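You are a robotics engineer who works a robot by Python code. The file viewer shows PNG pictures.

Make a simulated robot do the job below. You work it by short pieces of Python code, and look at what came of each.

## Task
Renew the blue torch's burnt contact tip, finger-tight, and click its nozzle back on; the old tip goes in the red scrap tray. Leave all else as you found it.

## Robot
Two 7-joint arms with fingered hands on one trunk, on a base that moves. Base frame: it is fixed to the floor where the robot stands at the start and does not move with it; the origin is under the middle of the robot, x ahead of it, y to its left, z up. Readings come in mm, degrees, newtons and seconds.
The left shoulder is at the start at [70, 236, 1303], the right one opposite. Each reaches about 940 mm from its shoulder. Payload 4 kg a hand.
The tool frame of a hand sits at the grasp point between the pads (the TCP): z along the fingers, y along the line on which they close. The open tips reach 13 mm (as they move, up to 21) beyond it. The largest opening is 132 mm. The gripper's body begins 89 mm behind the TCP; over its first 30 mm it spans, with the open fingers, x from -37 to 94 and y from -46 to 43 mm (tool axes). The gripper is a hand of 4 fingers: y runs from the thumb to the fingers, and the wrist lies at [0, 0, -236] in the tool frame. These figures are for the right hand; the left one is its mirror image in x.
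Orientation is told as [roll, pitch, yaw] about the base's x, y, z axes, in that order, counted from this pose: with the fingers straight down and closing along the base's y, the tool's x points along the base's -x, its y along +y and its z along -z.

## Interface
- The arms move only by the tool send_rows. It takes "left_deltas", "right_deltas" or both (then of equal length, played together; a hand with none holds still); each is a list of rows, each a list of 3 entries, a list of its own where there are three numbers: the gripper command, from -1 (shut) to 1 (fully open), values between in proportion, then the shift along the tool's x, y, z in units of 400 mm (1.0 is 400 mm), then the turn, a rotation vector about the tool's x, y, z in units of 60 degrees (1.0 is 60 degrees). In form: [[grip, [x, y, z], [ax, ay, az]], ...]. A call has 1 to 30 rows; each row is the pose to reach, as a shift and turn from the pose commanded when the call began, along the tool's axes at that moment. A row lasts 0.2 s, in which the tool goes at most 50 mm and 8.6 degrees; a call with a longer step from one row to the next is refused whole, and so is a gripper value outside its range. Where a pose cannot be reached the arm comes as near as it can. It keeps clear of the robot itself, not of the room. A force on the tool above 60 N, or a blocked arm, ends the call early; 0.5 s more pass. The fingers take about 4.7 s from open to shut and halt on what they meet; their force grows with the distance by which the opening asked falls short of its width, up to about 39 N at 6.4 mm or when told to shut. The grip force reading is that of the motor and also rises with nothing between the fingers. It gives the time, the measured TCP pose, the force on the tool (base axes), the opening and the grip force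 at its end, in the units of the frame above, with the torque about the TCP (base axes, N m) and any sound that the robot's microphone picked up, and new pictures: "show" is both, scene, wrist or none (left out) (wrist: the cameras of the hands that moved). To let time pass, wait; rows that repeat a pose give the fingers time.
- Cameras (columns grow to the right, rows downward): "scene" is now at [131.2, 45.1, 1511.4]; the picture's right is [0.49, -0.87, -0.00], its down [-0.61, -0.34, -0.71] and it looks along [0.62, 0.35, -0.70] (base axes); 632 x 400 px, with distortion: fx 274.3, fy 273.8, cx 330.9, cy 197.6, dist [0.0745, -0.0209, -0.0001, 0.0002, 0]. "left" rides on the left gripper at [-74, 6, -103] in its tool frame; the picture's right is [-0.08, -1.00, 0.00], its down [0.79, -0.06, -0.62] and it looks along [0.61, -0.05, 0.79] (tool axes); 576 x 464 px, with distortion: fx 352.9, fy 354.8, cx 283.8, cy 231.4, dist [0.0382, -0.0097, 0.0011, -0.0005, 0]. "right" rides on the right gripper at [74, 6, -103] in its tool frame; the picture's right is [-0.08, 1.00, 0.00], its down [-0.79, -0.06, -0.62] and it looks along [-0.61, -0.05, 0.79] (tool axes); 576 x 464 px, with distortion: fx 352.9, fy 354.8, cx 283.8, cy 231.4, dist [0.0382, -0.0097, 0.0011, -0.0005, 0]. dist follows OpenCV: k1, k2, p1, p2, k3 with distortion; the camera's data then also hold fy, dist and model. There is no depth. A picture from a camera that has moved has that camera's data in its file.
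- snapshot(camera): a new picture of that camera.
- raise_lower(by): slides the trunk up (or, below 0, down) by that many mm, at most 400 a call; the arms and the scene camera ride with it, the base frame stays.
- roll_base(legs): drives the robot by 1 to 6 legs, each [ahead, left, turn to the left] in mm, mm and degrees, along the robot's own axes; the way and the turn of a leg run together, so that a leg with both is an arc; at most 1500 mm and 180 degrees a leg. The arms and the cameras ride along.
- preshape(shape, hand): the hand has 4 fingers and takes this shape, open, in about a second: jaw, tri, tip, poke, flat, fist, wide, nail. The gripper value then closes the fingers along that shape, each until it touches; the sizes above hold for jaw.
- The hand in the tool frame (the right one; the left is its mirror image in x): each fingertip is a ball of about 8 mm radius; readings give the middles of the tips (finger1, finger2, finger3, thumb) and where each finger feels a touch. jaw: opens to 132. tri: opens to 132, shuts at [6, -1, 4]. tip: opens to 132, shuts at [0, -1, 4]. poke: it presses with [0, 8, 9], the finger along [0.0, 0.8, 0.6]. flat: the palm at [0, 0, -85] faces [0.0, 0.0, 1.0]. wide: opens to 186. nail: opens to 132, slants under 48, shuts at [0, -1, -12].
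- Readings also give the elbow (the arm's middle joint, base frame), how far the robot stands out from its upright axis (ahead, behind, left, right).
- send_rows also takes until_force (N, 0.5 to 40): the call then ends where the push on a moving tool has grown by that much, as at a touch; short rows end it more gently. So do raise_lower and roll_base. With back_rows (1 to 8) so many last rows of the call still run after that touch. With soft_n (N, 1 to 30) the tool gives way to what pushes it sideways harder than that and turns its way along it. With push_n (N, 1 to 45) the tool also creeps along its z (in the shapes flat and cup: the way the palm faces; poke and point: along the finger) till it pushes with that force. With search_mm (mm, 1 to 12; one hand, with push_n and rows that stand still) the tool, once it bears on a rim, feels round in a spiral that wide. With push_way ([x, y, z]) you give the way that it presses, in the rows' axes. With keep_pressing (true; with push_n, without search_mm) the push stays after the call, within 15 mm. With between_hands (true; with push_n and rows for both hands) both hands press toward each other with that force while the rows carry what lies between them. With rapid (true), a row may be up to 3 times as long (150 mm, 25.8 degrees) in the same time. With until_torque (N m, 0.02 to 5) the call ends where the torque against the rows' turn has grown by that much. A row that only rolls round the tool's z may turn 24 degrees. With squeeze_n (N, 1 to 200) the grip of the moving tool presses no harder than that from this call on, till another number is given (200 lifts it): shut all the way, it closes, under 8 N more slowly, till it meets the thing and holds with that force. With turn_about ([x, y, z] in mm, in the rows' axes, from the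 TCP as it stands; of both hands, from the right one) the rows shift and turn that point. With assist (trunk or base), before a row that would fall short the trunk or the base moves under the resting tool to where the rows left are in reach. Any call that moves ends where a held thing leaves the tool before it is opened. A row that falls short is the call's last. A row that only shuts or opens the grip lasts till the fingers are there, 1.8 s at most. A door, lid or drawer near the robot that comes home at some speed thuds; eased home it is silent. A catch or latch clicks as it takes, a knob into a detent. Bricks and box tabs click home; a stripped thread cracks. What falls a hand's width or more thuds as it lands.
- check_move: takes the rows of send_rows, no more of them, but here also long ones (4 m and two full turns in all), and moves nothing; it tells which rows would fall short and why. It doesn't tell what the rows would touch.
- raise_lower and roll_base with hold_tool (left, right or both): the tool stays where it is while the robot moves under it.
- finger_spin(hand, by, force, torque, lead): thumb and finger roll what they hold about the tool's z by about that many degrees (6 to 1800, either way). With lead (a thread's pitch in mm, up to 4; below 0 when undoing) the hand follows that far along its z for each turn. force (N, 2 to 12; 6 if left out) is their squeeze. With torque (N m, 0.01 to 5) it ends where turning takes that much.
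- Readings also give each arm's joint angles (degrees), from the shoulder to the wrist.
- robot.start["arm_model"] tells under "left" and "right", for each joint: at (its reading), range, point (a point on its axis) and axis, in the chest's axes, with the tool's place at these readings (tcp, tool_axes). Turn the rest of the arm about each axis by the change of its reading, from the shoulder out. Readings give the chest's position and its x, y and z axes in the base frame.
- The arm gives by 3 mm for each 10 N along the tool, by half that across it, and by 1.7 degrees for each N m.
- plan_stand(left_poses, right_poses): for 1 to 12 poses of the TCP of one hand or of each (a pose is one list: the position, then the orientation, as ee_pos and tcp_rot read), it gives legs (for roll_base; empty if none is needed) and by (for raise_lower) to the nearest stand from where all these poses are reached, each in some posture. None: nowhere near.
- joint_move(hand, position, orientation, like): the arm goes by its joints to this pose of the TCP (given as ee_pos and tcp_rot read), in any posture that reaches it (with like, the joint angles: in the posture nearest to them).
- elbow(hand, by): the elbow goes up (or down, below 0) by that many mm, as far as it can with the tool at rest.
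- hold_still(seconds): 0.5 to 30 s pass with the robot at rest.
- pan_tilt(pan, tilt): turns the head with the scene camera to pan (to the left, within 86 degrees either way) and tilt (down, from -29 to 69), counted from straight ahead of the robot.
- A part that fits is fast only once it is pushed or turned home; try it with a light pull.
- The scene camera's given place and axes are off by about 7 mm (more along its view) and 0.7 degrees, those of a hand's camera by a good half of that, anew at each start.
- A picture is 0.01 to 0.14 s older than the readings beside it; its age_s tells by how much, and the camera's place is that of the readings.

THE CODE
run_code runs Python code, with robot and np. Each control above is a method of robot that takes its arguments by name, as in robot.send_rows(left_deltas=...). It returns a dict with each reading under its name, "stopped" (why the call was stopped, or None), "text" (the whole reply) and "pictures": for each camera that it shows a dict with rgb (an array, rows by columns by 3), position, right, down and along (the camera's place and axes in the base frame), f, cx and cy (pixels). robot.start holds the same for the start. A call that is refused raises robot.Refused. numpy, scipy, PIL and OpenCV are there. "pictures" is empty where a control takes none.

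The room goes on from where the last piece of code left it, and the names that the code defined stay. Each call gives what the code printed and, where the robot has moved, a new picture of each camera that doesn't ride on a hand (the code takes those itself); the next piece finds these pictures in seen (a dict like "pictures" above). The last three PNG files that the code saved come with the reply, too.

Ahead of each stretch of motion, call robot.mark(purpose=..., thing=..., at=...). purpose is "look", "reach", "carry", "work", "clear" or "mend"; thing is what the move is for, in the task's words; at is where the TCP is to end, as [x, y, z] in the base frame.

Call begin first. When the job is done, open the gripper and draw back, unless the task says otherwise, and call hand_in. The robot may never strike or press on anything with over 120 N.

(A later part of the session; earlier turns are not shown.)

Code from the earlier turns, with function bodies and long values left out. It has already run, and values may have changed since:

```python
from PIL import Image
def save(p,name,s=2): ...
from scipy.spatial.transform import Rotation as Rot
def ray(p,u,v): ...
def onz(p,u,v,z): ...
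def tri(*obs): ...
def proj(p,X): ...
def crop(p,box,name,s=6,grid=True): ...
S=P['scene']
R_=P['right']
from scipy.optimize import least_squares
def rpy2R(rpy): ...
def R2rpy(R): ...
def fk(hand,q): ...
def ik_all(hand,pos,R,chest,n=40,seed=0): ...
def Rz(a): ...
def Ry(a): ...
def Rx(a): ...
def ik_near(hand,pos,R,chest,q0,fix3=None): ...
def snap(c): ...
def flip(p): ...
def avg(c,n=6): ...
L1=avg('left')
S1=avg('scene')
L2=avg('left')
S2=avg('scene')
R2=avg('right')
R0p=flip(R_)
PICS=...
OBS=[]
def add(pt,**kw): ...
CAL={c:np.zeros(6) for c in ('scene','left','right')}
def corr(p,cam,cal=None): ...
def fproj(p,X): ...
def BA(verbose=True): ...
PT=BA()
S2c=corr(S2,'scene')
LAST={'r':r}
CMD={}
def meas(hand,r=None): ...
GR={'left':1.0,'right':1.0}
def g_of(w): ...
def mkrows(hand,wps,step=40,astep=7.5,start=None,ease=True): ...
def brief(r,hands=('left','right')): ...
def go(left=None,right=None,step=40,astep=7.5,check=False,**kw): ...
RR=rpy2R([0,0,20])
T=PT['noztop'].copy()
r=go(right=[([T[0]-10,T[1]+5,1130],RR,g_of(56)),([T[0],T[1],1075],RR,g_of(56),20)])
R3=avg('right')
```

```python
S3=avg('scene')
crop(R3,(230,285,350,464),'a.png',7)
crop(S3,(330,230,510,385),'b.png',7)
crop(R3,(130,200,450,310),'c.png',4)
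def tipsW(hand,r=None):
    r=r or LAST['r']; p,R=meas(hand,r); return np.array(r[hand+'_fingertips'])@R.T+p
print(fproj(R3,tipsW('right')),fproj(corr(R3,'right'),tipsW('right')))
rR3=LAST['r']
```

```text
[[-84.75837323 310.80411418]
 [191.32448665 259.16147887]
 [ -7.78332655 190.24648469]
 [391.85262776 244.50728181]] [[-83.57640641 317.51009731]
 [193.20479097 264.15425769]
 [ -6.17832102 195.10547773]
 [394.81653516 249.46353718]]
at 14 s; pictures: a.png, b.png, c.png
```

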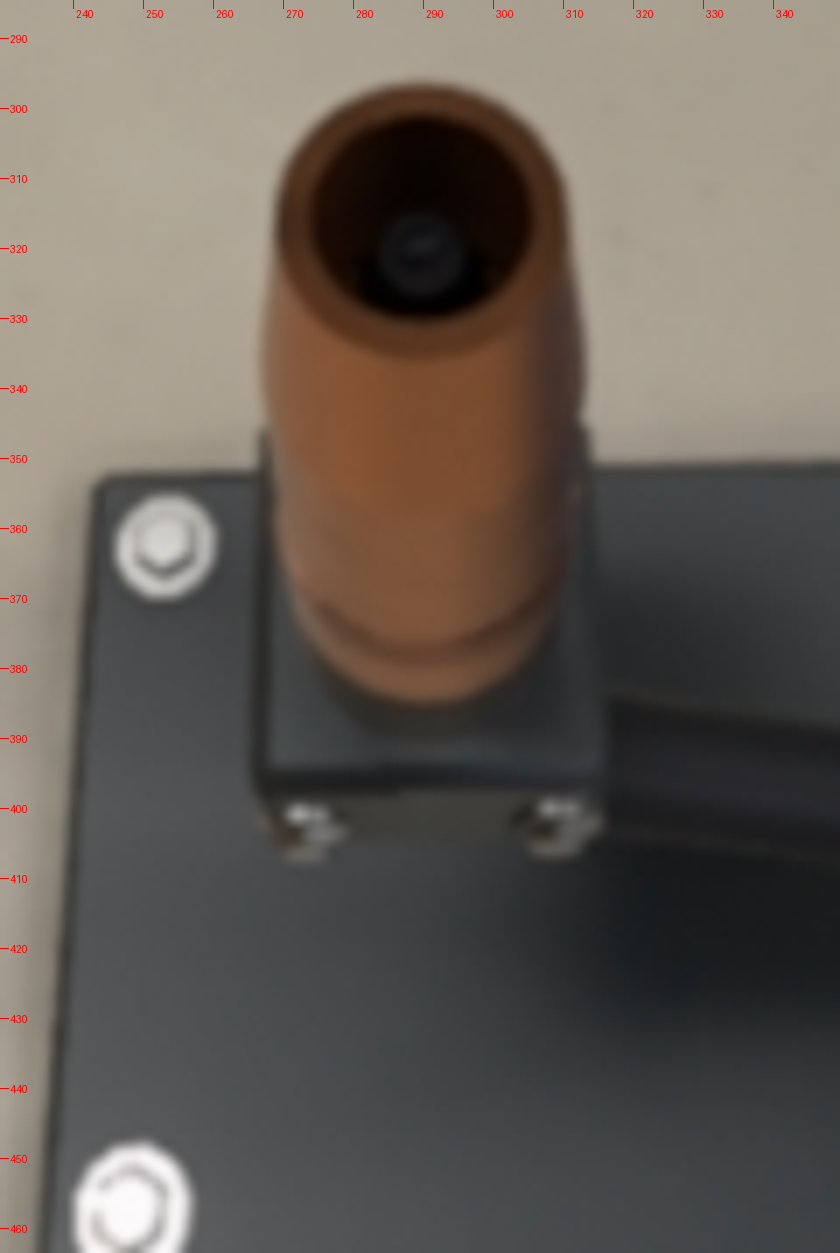

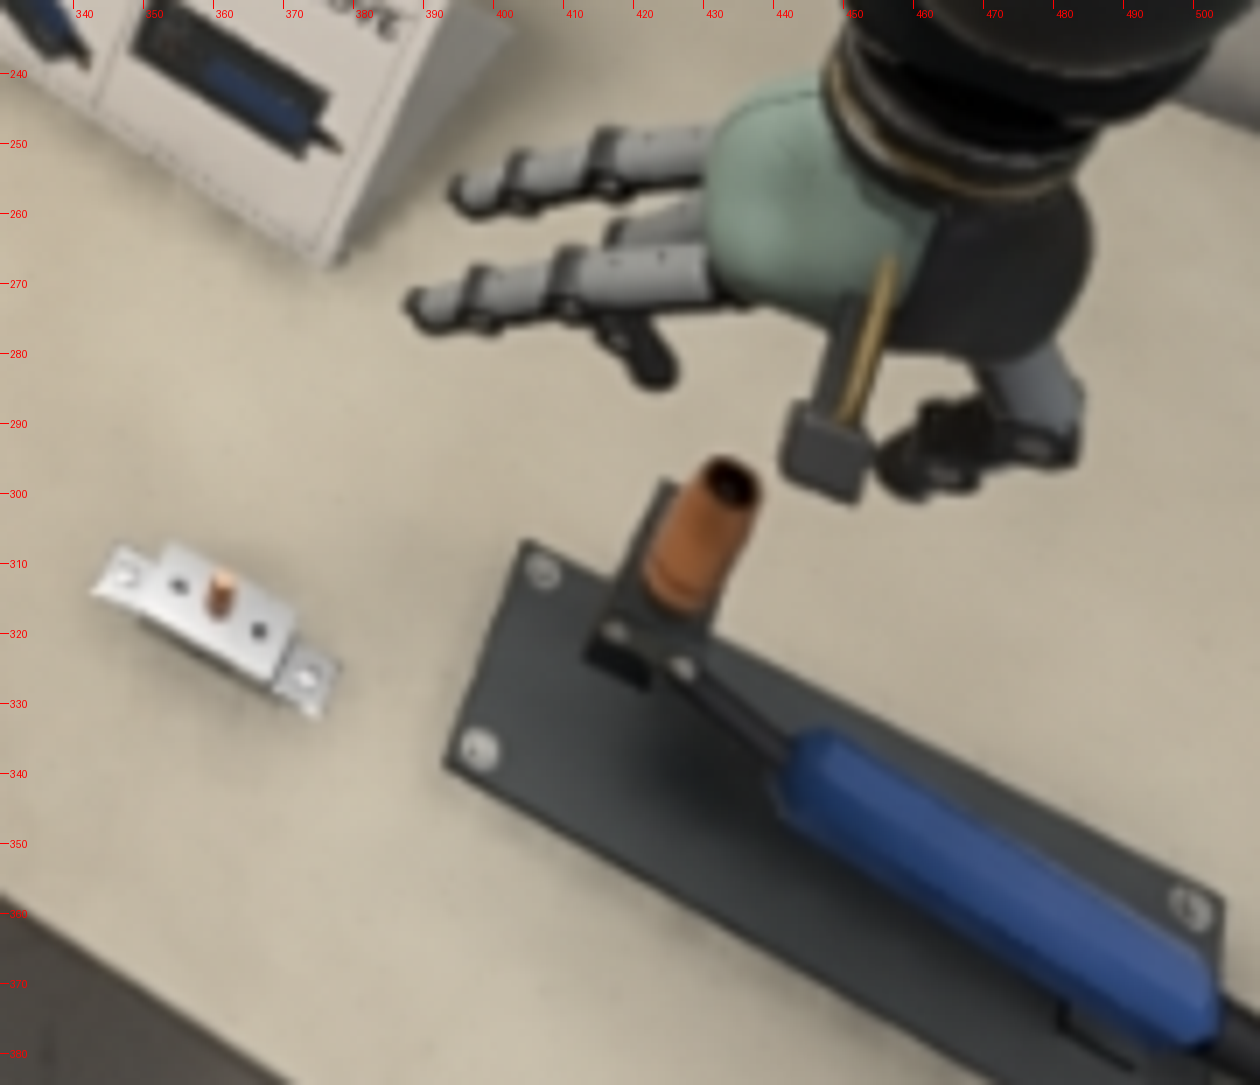

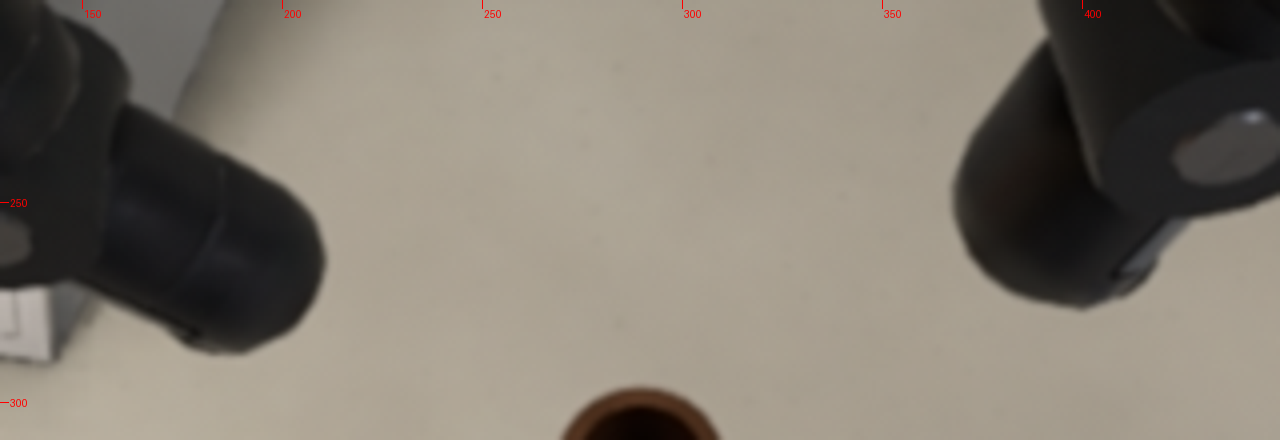

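```python
PICS['R3']=(R3,'right');PICS['S3']=(S3,'scene')
add('noztop',R3=(289.7,315.7),S3=(433.9,298.8))
add('scrFL',R3=(253.1,362.5),S3=(407,311))
add('scrNL',R3=(248.3,457.5),S3=(398,336.5))
add('scrNR',R3=(531,453.5,1))
add('clL',R3=(274,403.5,1.5),S3=(417.6,319.5)); add('clR',R3=(309.8,402.5,1.5),S3=(427.1,324.7))
add('holeL',S3=(355.1,313.1));add('holeR',S3=(366.5,319.6));add('newtop',S3=(361.6,313))
add('cardBR',R3=(142,290,1),S3=(376.3,267.8,1))
KN=[]
tw=tipsW('right')
KN+=[('R3',tw[1],188.5,264.5,2),('R3',tw[3],394,249.5,2),('S3',tw[1],423.5,282.5,.7),('S3',tw[3],458.5,297.3,.7),('S3',tw[0],390.8,274,.7),('S3',tw[2],396.8,257.3,.7)]
LOOSE={'R2':5,'S2':5,'L2':5,'S':2,'S1':2,'L1':2,'R0':2}
def BA(verbose=True,only=None):
    cnt={}
    for o in OBS: cnt[o[0]]=cnt.get(o[0],0)+1
    names=sorted(n for n in cnt if cnt[n]>1); cams=list(CAL); pk=list(PICS); obs=[o for o in OBS if o[0] in names]
    X0=[PT[n] if n in PT else tri(*[(PICS[o[1]][0],o[2],o[3]) for o in obs if o[0]==n])[0] for n in names]
    lo=np.array([LOOSE.get(k,1) for k in pk])[:,None]
    sig=np.c_[.4*lo*np.ones(3),.1*np.sqrt(lo)*np.ones(3)]
    def f(x,rep=False):
        cal={c:x[6*i:6*i+6] for i,c in enumerate(cams)}; X=x[18:18+3*len(names)].reshape(-1,3); pe=x[18+3*len(names):].reshape(-1,6)
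        pc={k:corr(PICS[k][0],None,cal[PICS[k][1]]+pe[i]) for i,k in enumerate(pk)}
        e=[]
        for n,k,u,v,s in obs:
            d=fproj(pc[k],X[names.index(n)])[0]-[u,v]; e+=list(d/s)
            if rep and np.abs(d/s).max()>2: print('  res',n,k,d.round(1))
        for k,Xk,u,v,s in KN:
            d=fproj(pc[k],Xk)[0]-[u,v]; e+=list(d/s)
            if rep and np.abs(d/s).max()>1.5: print('  known',k,d.round(1))
        for c in cams: e+=list(cal[c]/(np.array([5,5,7,.5,.5,.5])*(1 if c=='scene' else .55)))
        e+=list((pe/sig).ravel())
        if rep: PC.update(pc)
        return np.array(e)
    s=least_squares(f,np.r_[np.concatenate(list(CAL.values())),np.ravel(X0),np.zeros(6*len(pk))])
    f(s.x,True); sd=np.sqrt(np.diag(np.linalg.inv(s.jac.T@s.jac)))
    for i,c in enumerate(cams): CAL[c]=s.x[6*i:6*i+6]; print(c,CAL[c].round(2),sd[6*i:6*i+6].round(2))
    PT.update({n:s.x[18+3*i:21+3*i] for i,n in enumerate(names)})
    for i,n in enumerate(names):
        if only is None or n in only: print(n,PT[n].round(1),sd[18+3*i:21+3*i].round(1))
    print('cost',s.cost)
PC={}
BA()
p=PC['R3'];T=PT['noztop'];d=(T-p['position'])@p['along']
print('top outer, inner dia',41.5*d/353,31.5*d/353)
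def zat(p,u,v,xy):
    o,d=ray(p,u,v); t=((np.array(xy[:2])-o[:2])@d[:2])/(d[:2]@d[:2]); X=o+t*d
    return round(X[2],1),round(float(np.cross(d[:2]/np.linalg.norm(d[:2]),X[:2]-xy[:2])),1)
for uv in [(515.5,389),(548.5,404),(566.5,360),(512,402),(544,416)]: print(uv,zat(PC['L1'],*uv,T))
```

```text
scene [-6.18  3.71  9.42 -0.59 -0.27 -0.13] [2.91 2.57 2.59 0.2  0.22 0.19]
left [ 2.86 -0.92  0.93  0.06  0.18 -0.01] [1.96 1.98 1.86 0.21 0.22 0.2 ]
right [ 0.39 -1.63  2.68  0.14 -0.16  0.04] [0.79 0.78 1.5  0.19 0.18 0.18]
cardBL [621.  978.7 801.5] [5.3 6.1 6.3]
cardBR [669.3 562.  806.8] [2.5 2.1 4.1]
cardTL [ 765.8  995.7 1065.7] [6.  5.9 3.2]
cardTR [ 818.   581.3 1067.2] [3.9 1.9 2.7]
clL [570.5 364.  918.9] [1.4 0.8 2.7]
clR [577.5 340.8 918.9] [1.4 0.8 2.6]
holeL [502.5 507.7 819. ] [1.7 1.5 4.3]
holeR [512.9 473.1 819.3] [1.7 1.3 4.1]
newtop [506.  488.4 846.4] [1.9 1.6 4.3]
noztop [ 588.4  357.2 1020.1] [1.5 0.6 2.7]
post [626.1 382.2 929.9] [1.8 0.9 2.8]
scrFL [622.6 406.8 811.6] [1.7 1.  3.3]
scrNL [545.5 384.  810. ] [1.4 1.  3.2]
scrNR [616.  147.4 809.8] [1.8 1.3 2.6]
trayFR [481.8 762.3 843.6] [3.3 5.6 7.6]
cost 12.232544817166145
top outer, inner dia 19.890965291377878 15.09796160670851
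(515.5, 389) (np.float64(949.3), 11.4)
(548.5, 404) (np.float64(950.6), -12.3)
(566.5, 360) (np.float64(997.0), -12.5)
(512, 402) (np.float64(934.6), 10.8)
(544, 416) (np.float64(937.2), -12.5)
at 14 s; pictures: none, as the robot has not moved
```

```python
Tg=T+0.7*RR[:,1]
robot.mark(purpose='reach',thing='nozzle of the blue torch',at=[Tg[0],Tg[1],993])
r=go(right=[([Tg[0]-.5,Tg[1]+.5,1003],RR,g_of(42),24),([Tg[0]-.5,Tg[1]+.5,993],RR,g_of(42),10)])
R4=avg('right');rR4=r;crop(R4,(170,140,420,464),'a.png',4)
print(fproj(corr(R4,'right'),tipsW('right')),fproj(corr(R4,'right'),T))
```

```text
t 15.4 stopped: None
   right_ee_pos: [586.8, 356.9, 994.2]
   right_tcp_rot: [-0.1, 0.0, 20.0]
   right_contact_force: [0.2, -1.2, 0.9]
   right_moment: [0.0, 0.0, -0.01]
   right_gripper_width: 40.3
   right_grasp_force: 0.1
   right_shape: tip
   right_fingertips: [[23.3, 100.9, -10.6], [0.7, 28.8, 4.5], [-23.0, 100.8, -10.8], [-0.1, -30.7, 4.2]]
   right_joint angles: [99.2, 2.3, -129.1, 90.2, -51.2, 8.7, 84.3]
   right_elbow: [567.9, 124.4, 1478.1]
   right joints allow a turn about the tool's z of: [100.0, -260.0]
   chest position: [109.8, 227.3, 1441.7]
[[-84.05513876 325.89999604]
 [210.4304189  265.77464165]
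 [ -5.62697867 197.38894987]
 [376.70986191 252.50157571]] [[292.48695804 195.56798652]]
at 15 s; pictures: scene, a.png
```

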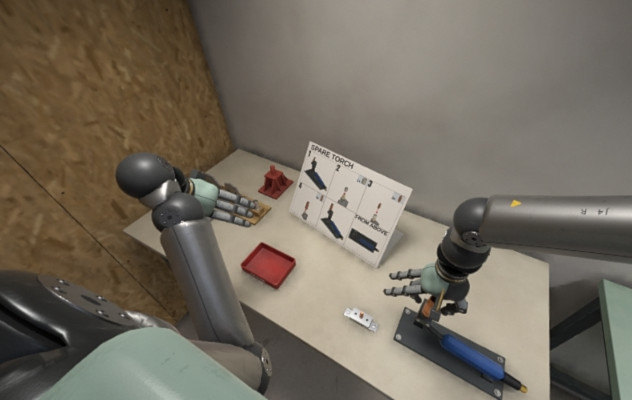

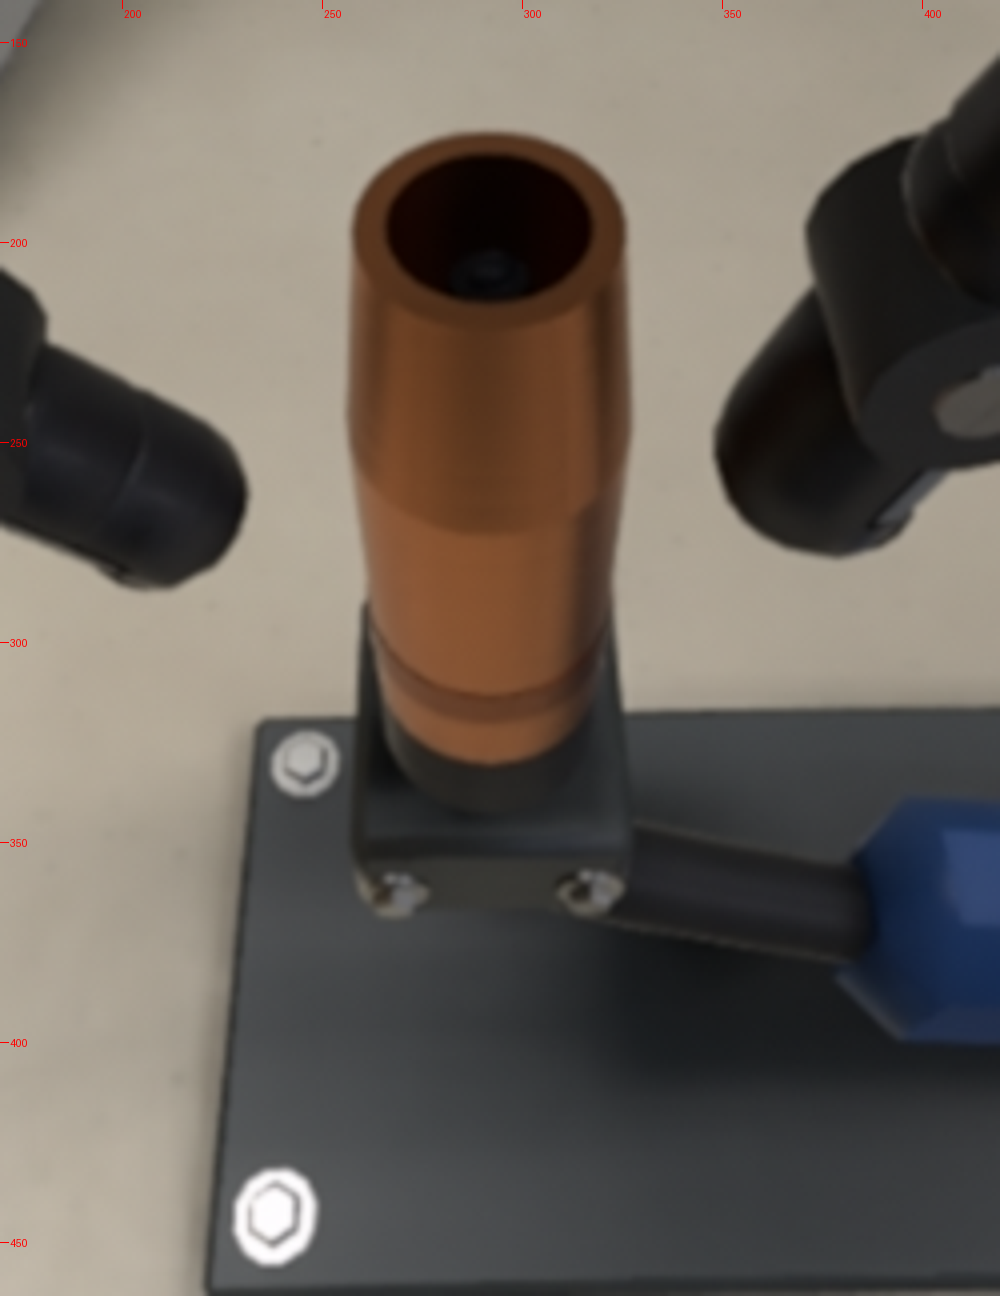

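```python
PICS['R4']=(R4,'right')
add('noztop',R4=(291.8,195.6)); add('scrFL',R4=(245.8,330.3)); add('scrNL',R4=(238.2,443.5)); add('clL',R4=(269,363,1.5)); add('clR',R4=(317.5,362,1.5))
tw=tipsW('right')
KN+=[('R4',tw[1],209,264,2),('R4',tw[3],374.5,252,2)]
BA(only=['noztop'])
T=PT['noztop'];p,R=meas('right');print('nozzle in tool',R.T@(T-p))
d=(T-PC['R4']['position'])@PC['R4']['along'];print(68.3*d/353,51.3*d/353)
print('shoulder',zat(PC['R4'],292,273,T+12*RR[:,0]),'bottom',zat(PC['R4'],292,330.5,T+12*RR[:,0]))
```

```text
scene [-6.35  3.7   9.35 -0.6  -0.25 -0.15] [2.77 2.43 2.54 0.19 0.21 0.19]
left [ 2.9  -0.78  0.94  0.06  0.18 -0.01] [1.93 1.93 1.76 0.21 0.21 0.2 ]
right [ 0.68 -1.42  2.44  0.16 -0.16  0.04] [0.61 0.6  1.23 0.17 0.17 0.17]
noztop [ 588.6  357.  1019.6] [1.  0.4 1.4]
cost 13.010045976371137
nozzle in tool [ -1.75486214  -0.57171323 -25.44766181]
20.1528337811834 15.136755094798076
shoulder (np.float64(996.0), 0.9) bottom (np.float64(949.6), 0.8)
at 15 s; pictures: none, as the robot has not moved
```

```python
pc=CMD['right'][0]-1.3*RR[:,0]-0.5*RR[:,1]
r=go(right=[(pc,RR,g_of(30)),(pc,RR,-1),(pc,RR,-1),(pc,RR,-1)])
R5=avg('right');rR5=r;crop(R5,(170,140,420,400),'a.png',4)
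```

```text
t 17.3 stopped: None
   right_ee_pos: [588.9, 356.4, 992.3]
   right_tcp_rot: [0.0, 0.0, 20.0]
   right_contact_force: [-1.7, -1.9, -0.5]
   right_mean force: [-1.71, -0.78, 0.17]
   right_moment: [0.06, 0.06, -0.04]
   right_gripper_width: 20.7
   right_grasp_force: 38.8
   right_shape: tip
   right_fingertips: [[22.5, 89.1, -1.2], [0.1, 18.0, 3.5], [-23.1, 88.8, -1.3], [-0.5, -16.8, 1.3]]
   right_touch: [-, [-1.0, 13.1, 4.1], -, [-1.9, -12.1, 1.0]]
   right_joint angles: [99.0, 2.4, -129.2, 90.0, -51.1, 8.7, 84.1]
   right_elbow: [570.0, 125.0, 1478.5]
   right joints allow a turn about the tool's z of: [100.0, -260.0]
   chest position: [109.5, 227.0, 1441.7]
at 17 s; pictures: scene, a.png
```

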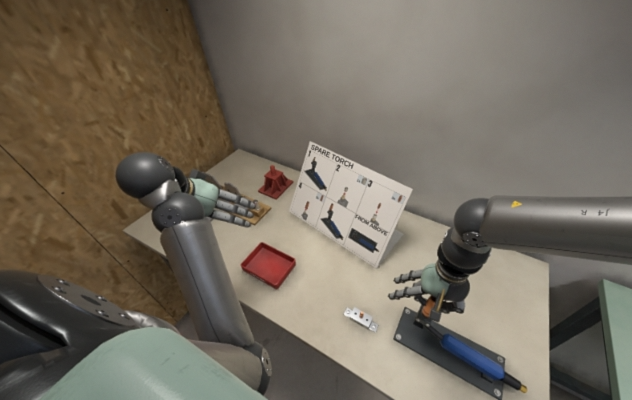

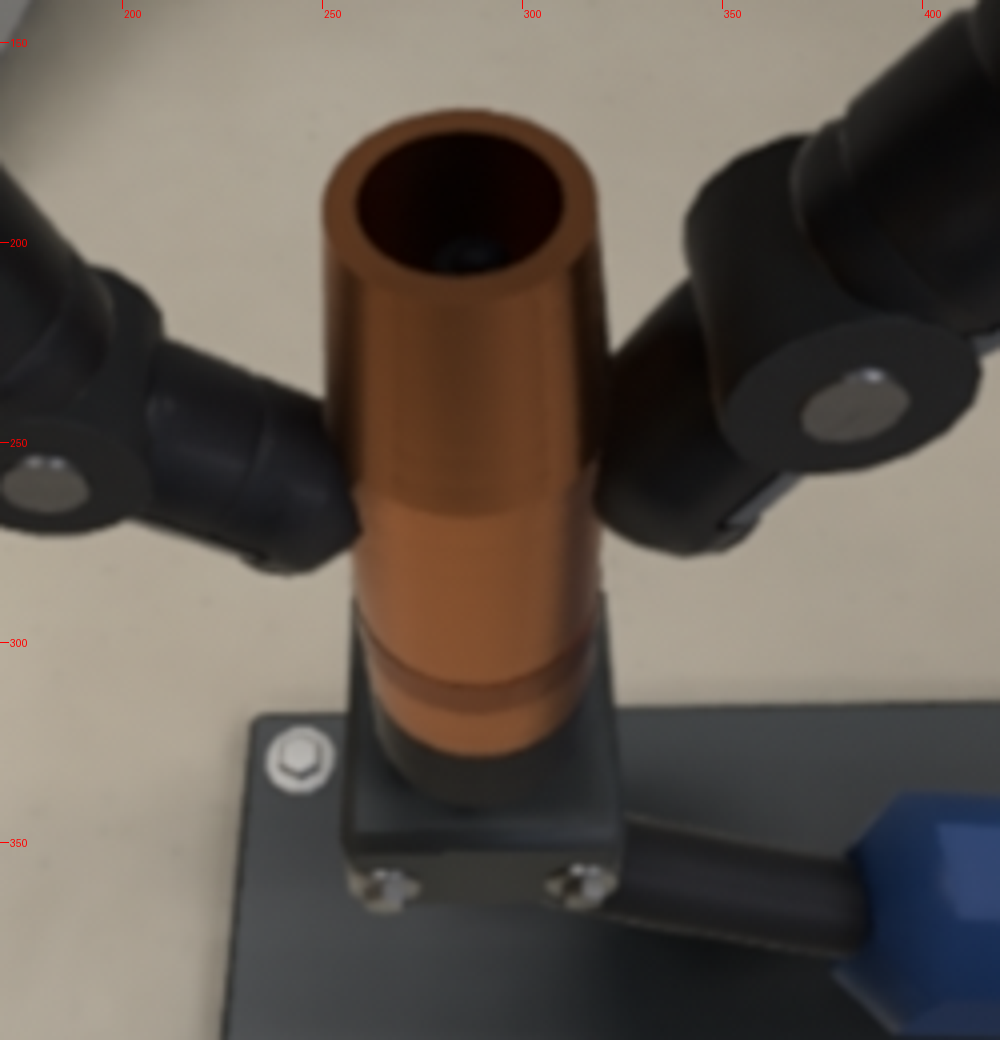

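```python
NOZ_SEAT=meas('right')[0].copy(); NOZ_CMD=CMD['right'][0].copy()
robot.mark(purpose='work',thing='nozzle of the blue torch',at=(NOZ_CMD+[0,0,90]).tolist())
r=go(right=[(NOZ_CMD+[0,0,18],RR,-1,2)],until_force=35)
R6=avg('right');crop(R6,(170,140,420,400),'a.png',4)
```

```text
t 19.5 stopped: None
   right_ee_pos: [587.4, 359.0, 1011.0]
   right_tcp_rot: [-0.1, 0.0, 20.0]
   right_contact_force: [-4.5, -3.1, -3.6]
   right_moment: [-0.02, 0.05, 0.03]
   right_gripper_width: 19.4
   right_grasp_force: 39.1
   right_shape: tip
   right_fingertips: [[22.5, 86.0, 0.0], [-0.6, 15.4, 4.2], [-22.2, 85.8, 0.1], [0.4, -16.2, 1.8]]
   right_touch: [-, [-1.3, 10.8, 3.3], -, [-2.0, -10.9, 1.0]]
   right_joint angles: [100.9, 3.0, -127.8, 91.6, -52.6, 9.8, 84.6]
   right_elbow: [569.0, 122.1, 1489.0]
   right joints allow a turn about the tool's z of: [100.0, -270.0]
   chest position: [109.3, 226.8, 1441.8]
   heard: pop
at 20 s; pictures: scene, a.png
```

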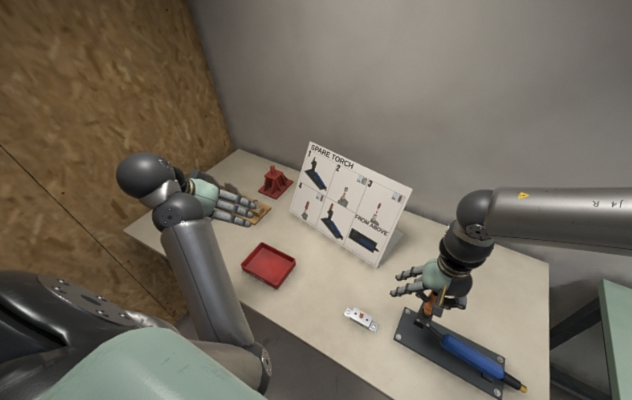

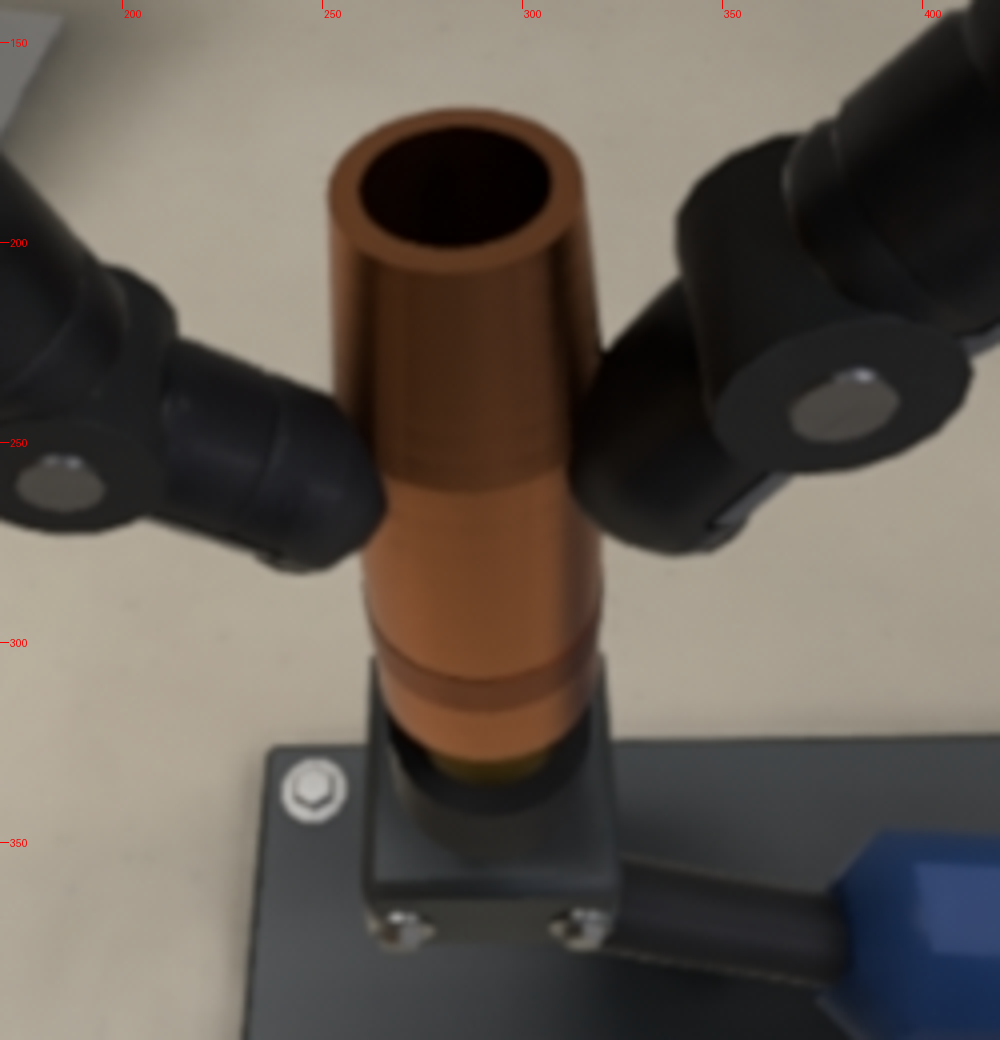

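```python
robot.mark(purpose='mend',thing='nozzle of the blue torch',at=(np.r_[T[:2],994]-6.5*RR[:,0]).tolist())
r=go(right=[(NOZ_CMD+[0,0,9],RR,-1,3)],until_force=6,squeeze_n=10)
LAST['r']=r=robot.preshape(shape='tri',hand='right'); GR['right']=1.0
brief(r,('right',))
R7=avg('right');rR7=r;crop(R7,(170,140,420,400),'a.png',4); save(R7,'right.png')
```

```text
t 20.9 stopped: stopped in row 3 (right hand): the force on the tool changed by as much as was asked; the commanded pose now lies on the row's line, as far along as the tool got
   right_ee_pos: [587.4, 357.9, 1006.5]
   right_tcp_rot: [-0.1, 0.1, 20.0]
   right_contact_force: [-3.3, -2.7, -0.3]
   right_moment: [-0.03, 0.01, 0.0]
   right_gripper_width: 19.0
   right_grasp_force: 11.7
   right_shape: tip
   right_fingertips: [[23.2, 78.6, 2.5], [0.5, 16.0, 4.8], [-23.2, 78.9, 3.7], [0.1, -18.2, 3.5]]
   right_touch: [-, [-1.6, 10.9, 4.2], -, [-2.3, -11.4, 3.1]]
   right_joint angles: [100.3, 2.9, -127.8, 91.1, -52.6, 9.5, 84.4]
   right_elbow: [568.0, 123.3, 1484.3]
   right joints allow a turn about the tool's z of: [100.0, -260.0]
   chest position: [108.7, 227.5, 1441.0]
   stopped in row 3 (right hand): the force on the tool changed by as much as was asked; the commanded pose now lies on the row's line, as far along as the tool got
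t 21.8 stopped: None
   right_ee_pos: [589.0, 357.9, 1007.3]
   right_tcp_rot: [0.0, -0.1, 19.9]
   right_contact_force: [0.0, -1.6, 0.2]
   right_moment: [0.02, 0.0, -0.02]
   right_gripper_width: 131.3
   right_grasp_force: 0.0
   right_shape: tri
   right_fingertips: [[22.8, 74.0, 4.9], [0.1, 67.1, 6.9], [-23.3, 100.3, -10.2], [-0.3, -71.2, 5.9]]
   right_joint angles: [100.4, 2.9, -127.9, 91.1, -52.5, 9.4, 84.4]
   right_elbow: [568.0, 123.3, 1484.3]
   chest position: [110.7, 227.6, 1442.2]
at 22 s; pictures: scene, a.png, right.png
```

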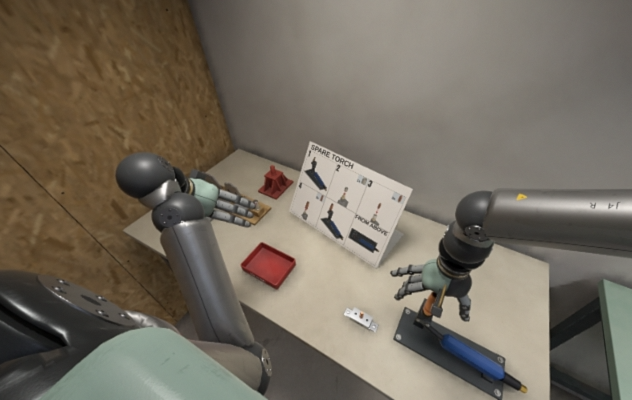

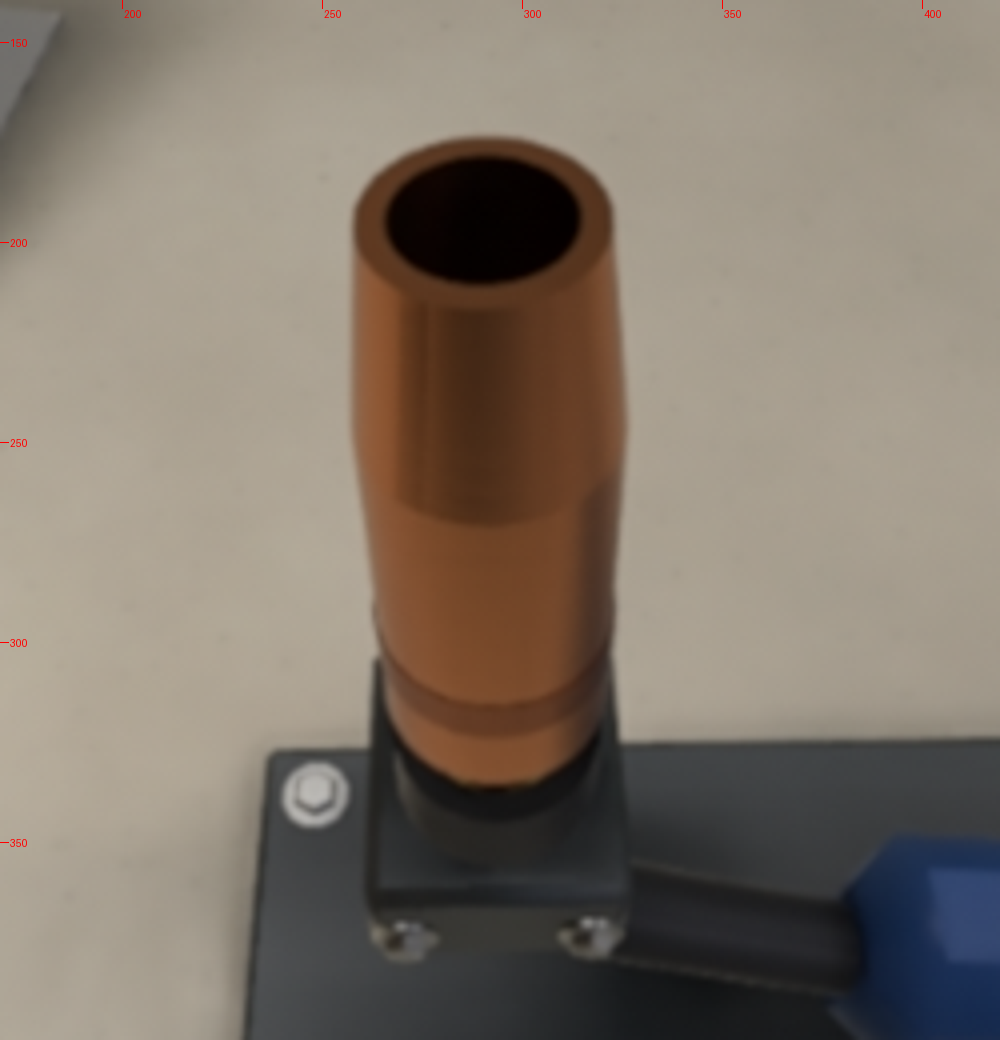

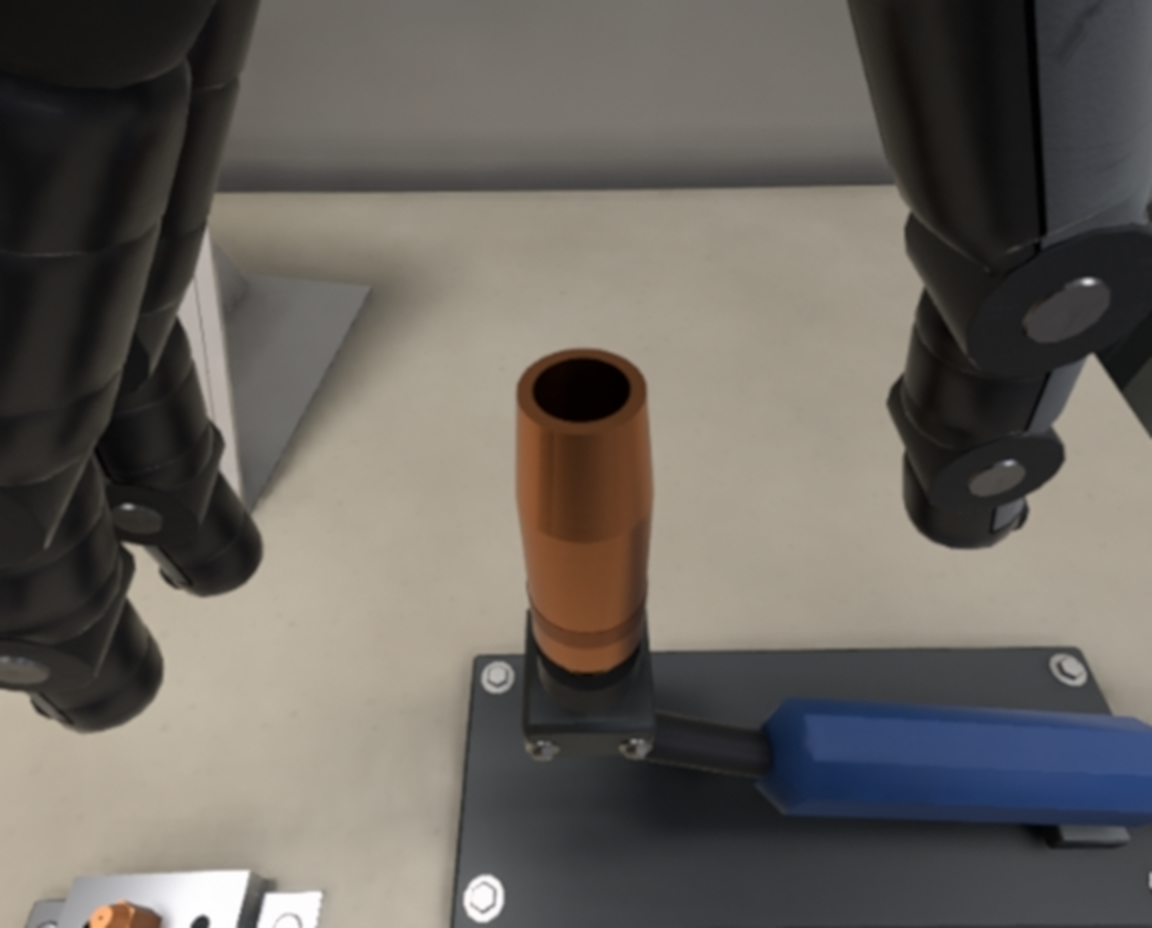

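```python
from scipy.ndimage import map_coordinates, gaussian_filter
def lathe_pts(p,top,ax,circles,sides):
    # circles: (depth,r,a0,a1) angles from the camera-facing direction ; sides: (d0,r0,d1,r1)
    ax=ax/np.linalg.norm(ax); v=p['position']-top; e1=v-ax*(v@ax); D=np.linalg.norm(e1); e1/=D; e2=np.cross(ax,e1); A=[];Bq=[]
    for d,r,a0,a1 in circles:
        for a in np.radians(np.linspace(a0,a1,max(5,int((a1-a0)/12)))):
            f=lambda a: top-ax*d+r*(np.cos(a)*e1+np.sin(a)*e2); A.append(f(a));Bq.append(f(a+.01))
    for d0,r0,d1,r1,*sg in sides:
        for s in (sg or (1,-1)):
            for t in np.linspace(0,1,7):
                def f(t):
                    d=d0+(d1-d0)*t;r=r0+(r1-r0)*t; k=(r1-r0)/(d1-d0); c=np.clip((r-k*(v@ax+d))/D,-1,1)
                    return top-ax*d+r*(c*e1+s*np.sqrt(1-c*c)*e2)
                A.append(f(t));Bq.append(f(t+.01))
    a=fproj(p,np.array(A));b=fproj(p,np.array(Bq));t=b-a;t/=np.linalg.norm(t,axis=1)[:,None]
    return a,np.c_[-t[:,1],t[:,0]]
def edges(p,a,n,w):
    im=p['rgb'].astype(float)**.6; s=np.arange(-w,w+.01,.125); out=[];st=[]
    for ai,ni in zip(a,n):
        f=lambda o: np.array([map_coordinates(im[...,c],[ai[1]+(s+o)*ni[1],ai[0]+(s+o)*ni[0]],order=1) for c in range(3)])
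        g=gaussian_filter(np.linalg.norm(f(.7)-f(-.7),axis=0),3); k=g.argmax(); out.append(ai+s[k]*ni);st.append(g[k])
    return np.array(out),np.array(st)
def fit_lathe(p,top,tilt,circles,sides,ws=(4,3,2,1.5),box=None,name='a.png',tsig=30,s=4):
    x=np.r_[top,tilt]; axf=lambda x: np.array([np.radians(x[3]),np.radians(x[4]),1])
    for w in ws:
        a,n=lathe_pts(p,x[:3],axf(x),circles,sides); e,st=edges(p,a,n,w)
        sol=least_squares(lambda y: np.r_[((lathe_pts(p,y[:3],axf(y),circles,sides)[0]-e)*n).sum(1),(y[3:]-tilt)/tsig],x,loss='soft_l1',f_scale=.3); x=sol.x
    if box:
        from PIL import ImageDraw
        crop(p,box,name,s); im=Image.open(name); d=ImageDraw.Draw(im)
        for u,v in lathe_pts(p,x[:3],axf(x),circles,sides)[0]:
            X,Y=(u-box[0]+.5)*s,(v-box[1]+.5)*s; d.ellipse([X-1,Y-1,X+1,Y+1],fill='lime')
        im.save(name)
    return x[:3],axf(x)/np.linalg.norm(axf(x)),np.median(np.abs(sol.fun))
NC=[(0,10,60,300),(0,7.5,-180,168),(70,12,-60,60)];NS=[(3,10.25,15,11.27),(45,12,66,12)]
top,ax,e=fit_lathe(corr(R4,'right'),T,np.zeros(2),NC,NS,box=(170,140,420,400),name='b.png');print(top.round(2),np.degrees(ax[:2]).round(1),e)
pp=corr(R7,'right');o,d=ray(pp,290.3,193.5)
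top,ax,e=fit_lathe(pp,o+d*110,np.array([3.,1]),NC,NS,box=(170,140,420,400));print(top.round(2),np.degrees(ax[:2]).round(1),e,top-70*ax,top-32*ax)
```

```text
[ 588.44  357.08 1019.81] [-0.  -0.1] 0.2504936806452478
[ 594.25  360.17 1030.27] [4.4 2.3] 0.258789954816473 [588.91782599 357.325901   960.52867946] [591.81239186 358.87012185 998.38679444]
at 22 s; pictures: b.png, a.png
```

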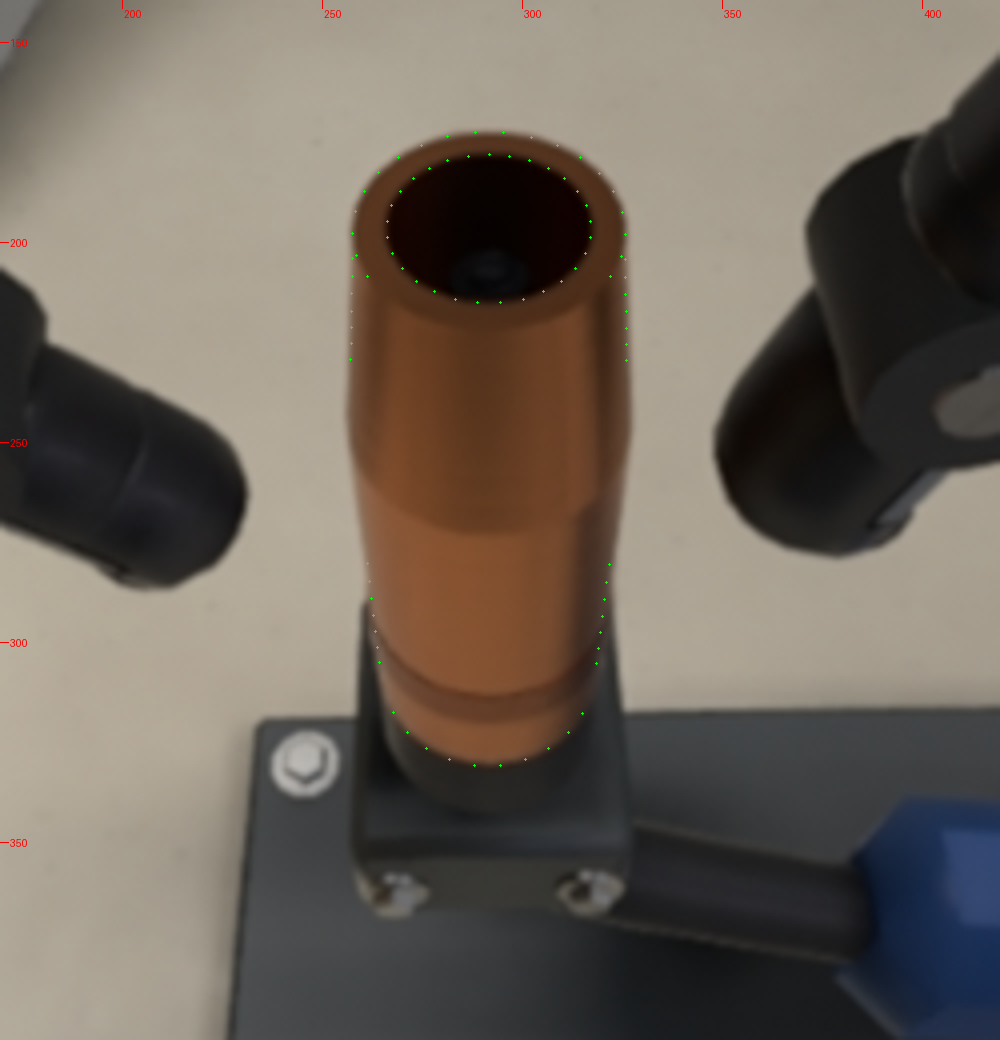

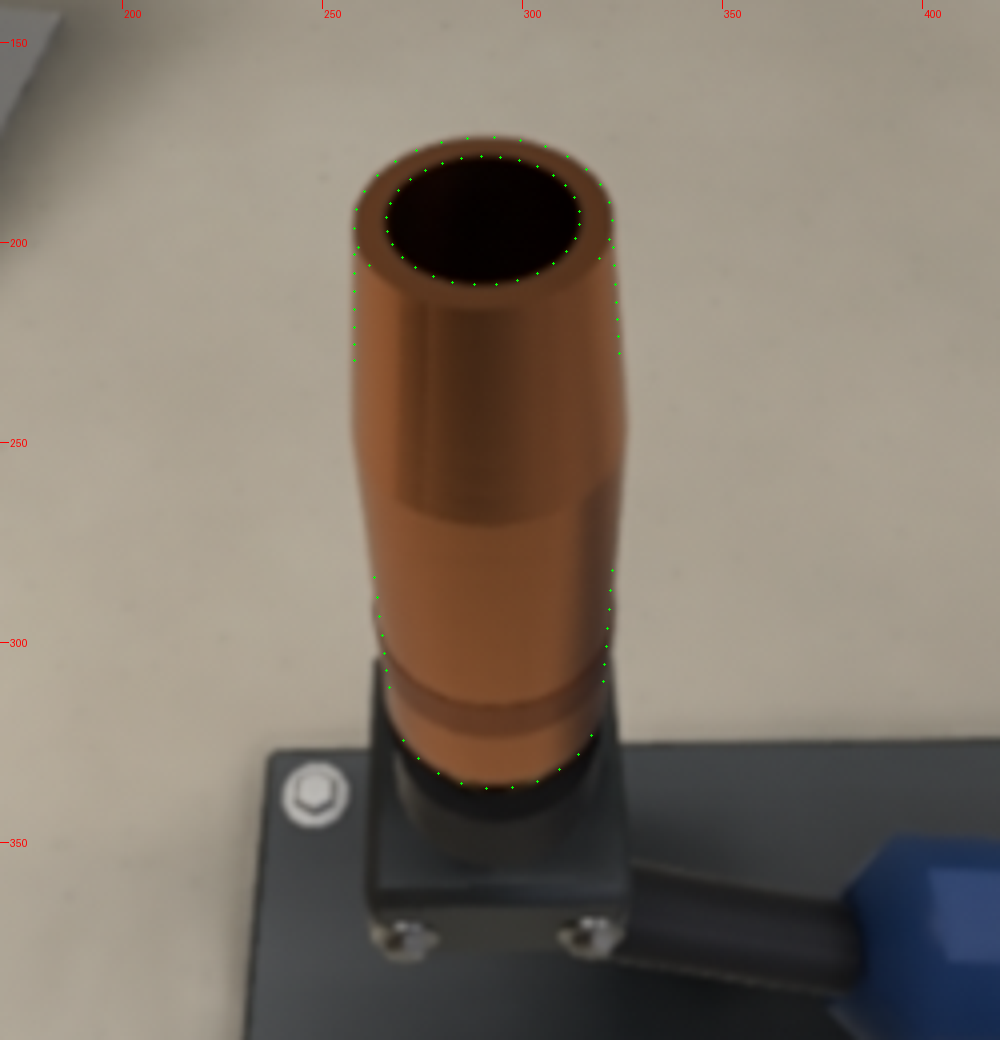

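```python
T=np.array([588.5,357.05,1019.7])
def align(a,b):
    a=a/np.linalg.norm(a);b=b/np.linalg.norm(b);c=np.cross(a,b);s=np.linalg.norm(c)
    return np.eye(3) if s<1e-9 else Rot.from_rotvec(c/s*np.arctan2(s,a@b)).as_matrix()
Z=np.array([0,0,1.])
Rt=align(Z,ax)@RR
pg=top-ax*29-7*Rt[:,0]+.6*Rt[:,1]; print(pg)
CMD.pop('right',None)
robot.mark(purpose='mend',thing='nozzle of the blue torch',at=pg.tolist())
r=go(right=[(pg,Rt,g_of(36),3),(pg,Rt,g_of(36))],squeeze_n=15)
R8=avg('right');crop(R8,(140,140,440,400),'a.png',4)
p,R=meas('right');print('grip point in tool',R.T@(top-ax*33.5-p))
```

```text
[ 598.39043726  361.93766207 1000.7699679 ]
t 23.5 stopped: None
   right_ee_pos: [599.4, 362.3, 1000.0]
   right_tcp_rot: [-0.8, 5.0, 20.1]
   right_contact_force: [0.0, 0.8, -0.7]
   right_moment: [-0.01, -0.02, 0.0]
   right_gripper_width: 52.5
   right_grasp_force: 0.2
   right_shape: tri
   right_fingertips: [[22.7, 28.2, 5.6], [-0.1, 27.1, 5.3], [-22.7, 102.3, -11.7], [-0.4, -41.8, 4.0]]
   right_joint angles: [97.7, 0.7, -127.4, 82.0, -55.6, 17.1, 78.5]
   right_elbow: [567.6, 136.2, 1466.9]
   right joints allow a turn about the tool's z of: [110.0, -260.0]
   chest position: [110.5, 227.6, 1442.0]
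grip point in tool [ 8.12950478 -0.57785432  3.83915722]
at 24 s; pictures: scene, a.png
```

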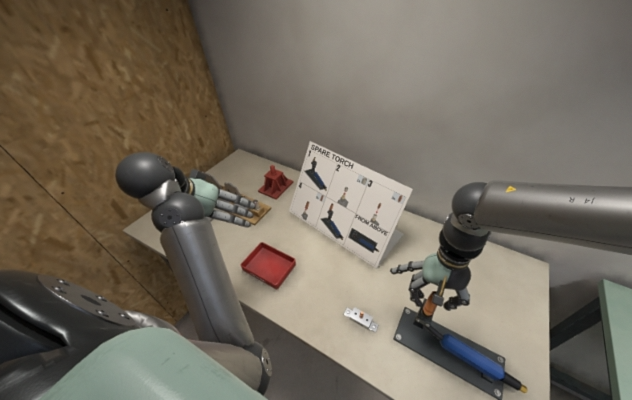

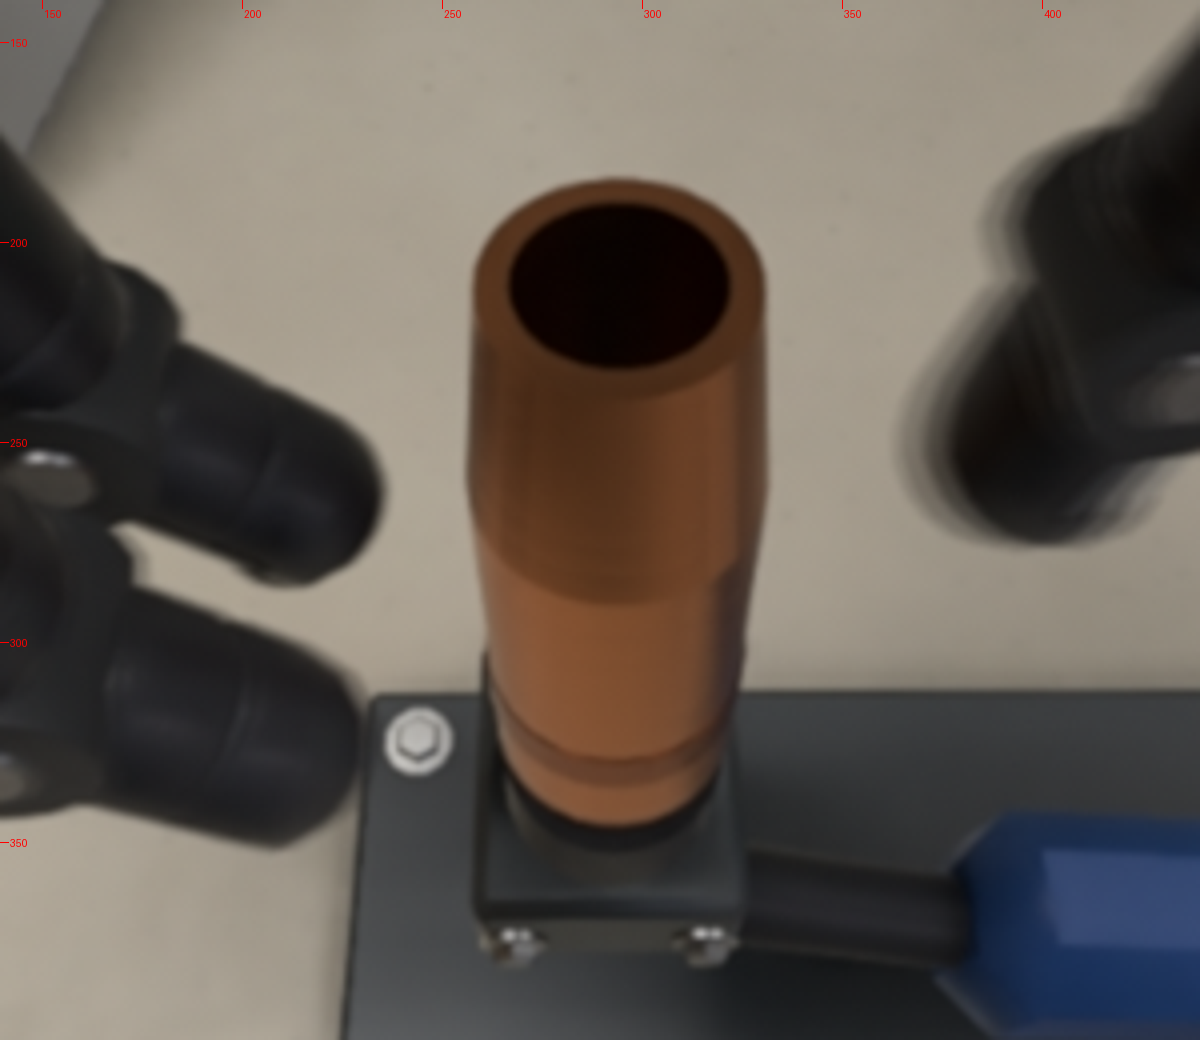

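```python
pg2=pg+0.7*Rt[:,0]
r=go(right=[(pg2,Rt,-1),(pg2,Rt,-1),(pg2,Rt,-1)],squeeze_n=15)
R9=avg('right')
def noz_in_hand(pic,guess,box=(140,140,440,400),sides=None):
    p,R=meas('right'); t0=p+R@guess[0]; a0=R@guess[1]
    top,ax,e=fit_lathe(corr(pic,'right'),t0,np.degrees(a0[:2]/a0[2]),NC,sides or [(3,10.25,12,11.0),(55,12,66,12,1)],ws=(7,5,3,2,1.5),box=box)
    print('top',top.round(1),'tilt',np.degrees(ax[:2]).round(1),'bottom',(top-70*ax).round(1),'err',round(e,2))
    g=(R.T@(top-p),R.T@ax); print('in tool',g[0].round(1),np.degrees(g[1][:2]).round(1)); return g
NH=noz_in_hand(R9,(np.array([7.5,-.6,-29.5]),np.array([0,0,-1.])))
```

```text
t 26.5 stopped: None
   right_ee_pos: [596.3, 362.3, 1001.2]
   right_tcp_rot: [-0.8, 4.9, 20.1]
   right_contact_force: [0.3, -1.0, 0.0]
   right_mean force: [0.12, -0.1, -0.15]
   right_moment: [0.0, -0.01, -0.01]
   right_gripper_width: 14.7
   right_grasp_force: 12.5
   right_shape: tri
   right_fingertips: [[22.6, 3.7, 4.0], [0.2, 15.7, 5.2], [-23.0, 84.6, 1.3], [0.2, -19.1, 3.0]]
   right_touch: [[16.7, 2.1, 3.8], [0.7, 11.5, 5.0], -, [1.4, -11.3, 2.4]]
   right_joint angles: [97.7, 0.8, -127.3, 82.2, -55.6, 16.9, 78.7]
   right_elbow: [567.6, 136.2, 1466.9]
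   right joints allow a turn about the tool's z of: [110.0, -260.0]
   chest position: [110.6, 227.6, 1442.0]
top [ 592.1  360.2 1030.7] tilt [4.  3.2] bottom [587.2 356.3 960.9] err 0.15
in tool [  7.2  -0.9 -28.9] [0.  0.8]
at 27 s; pictures: scene, a.png
```

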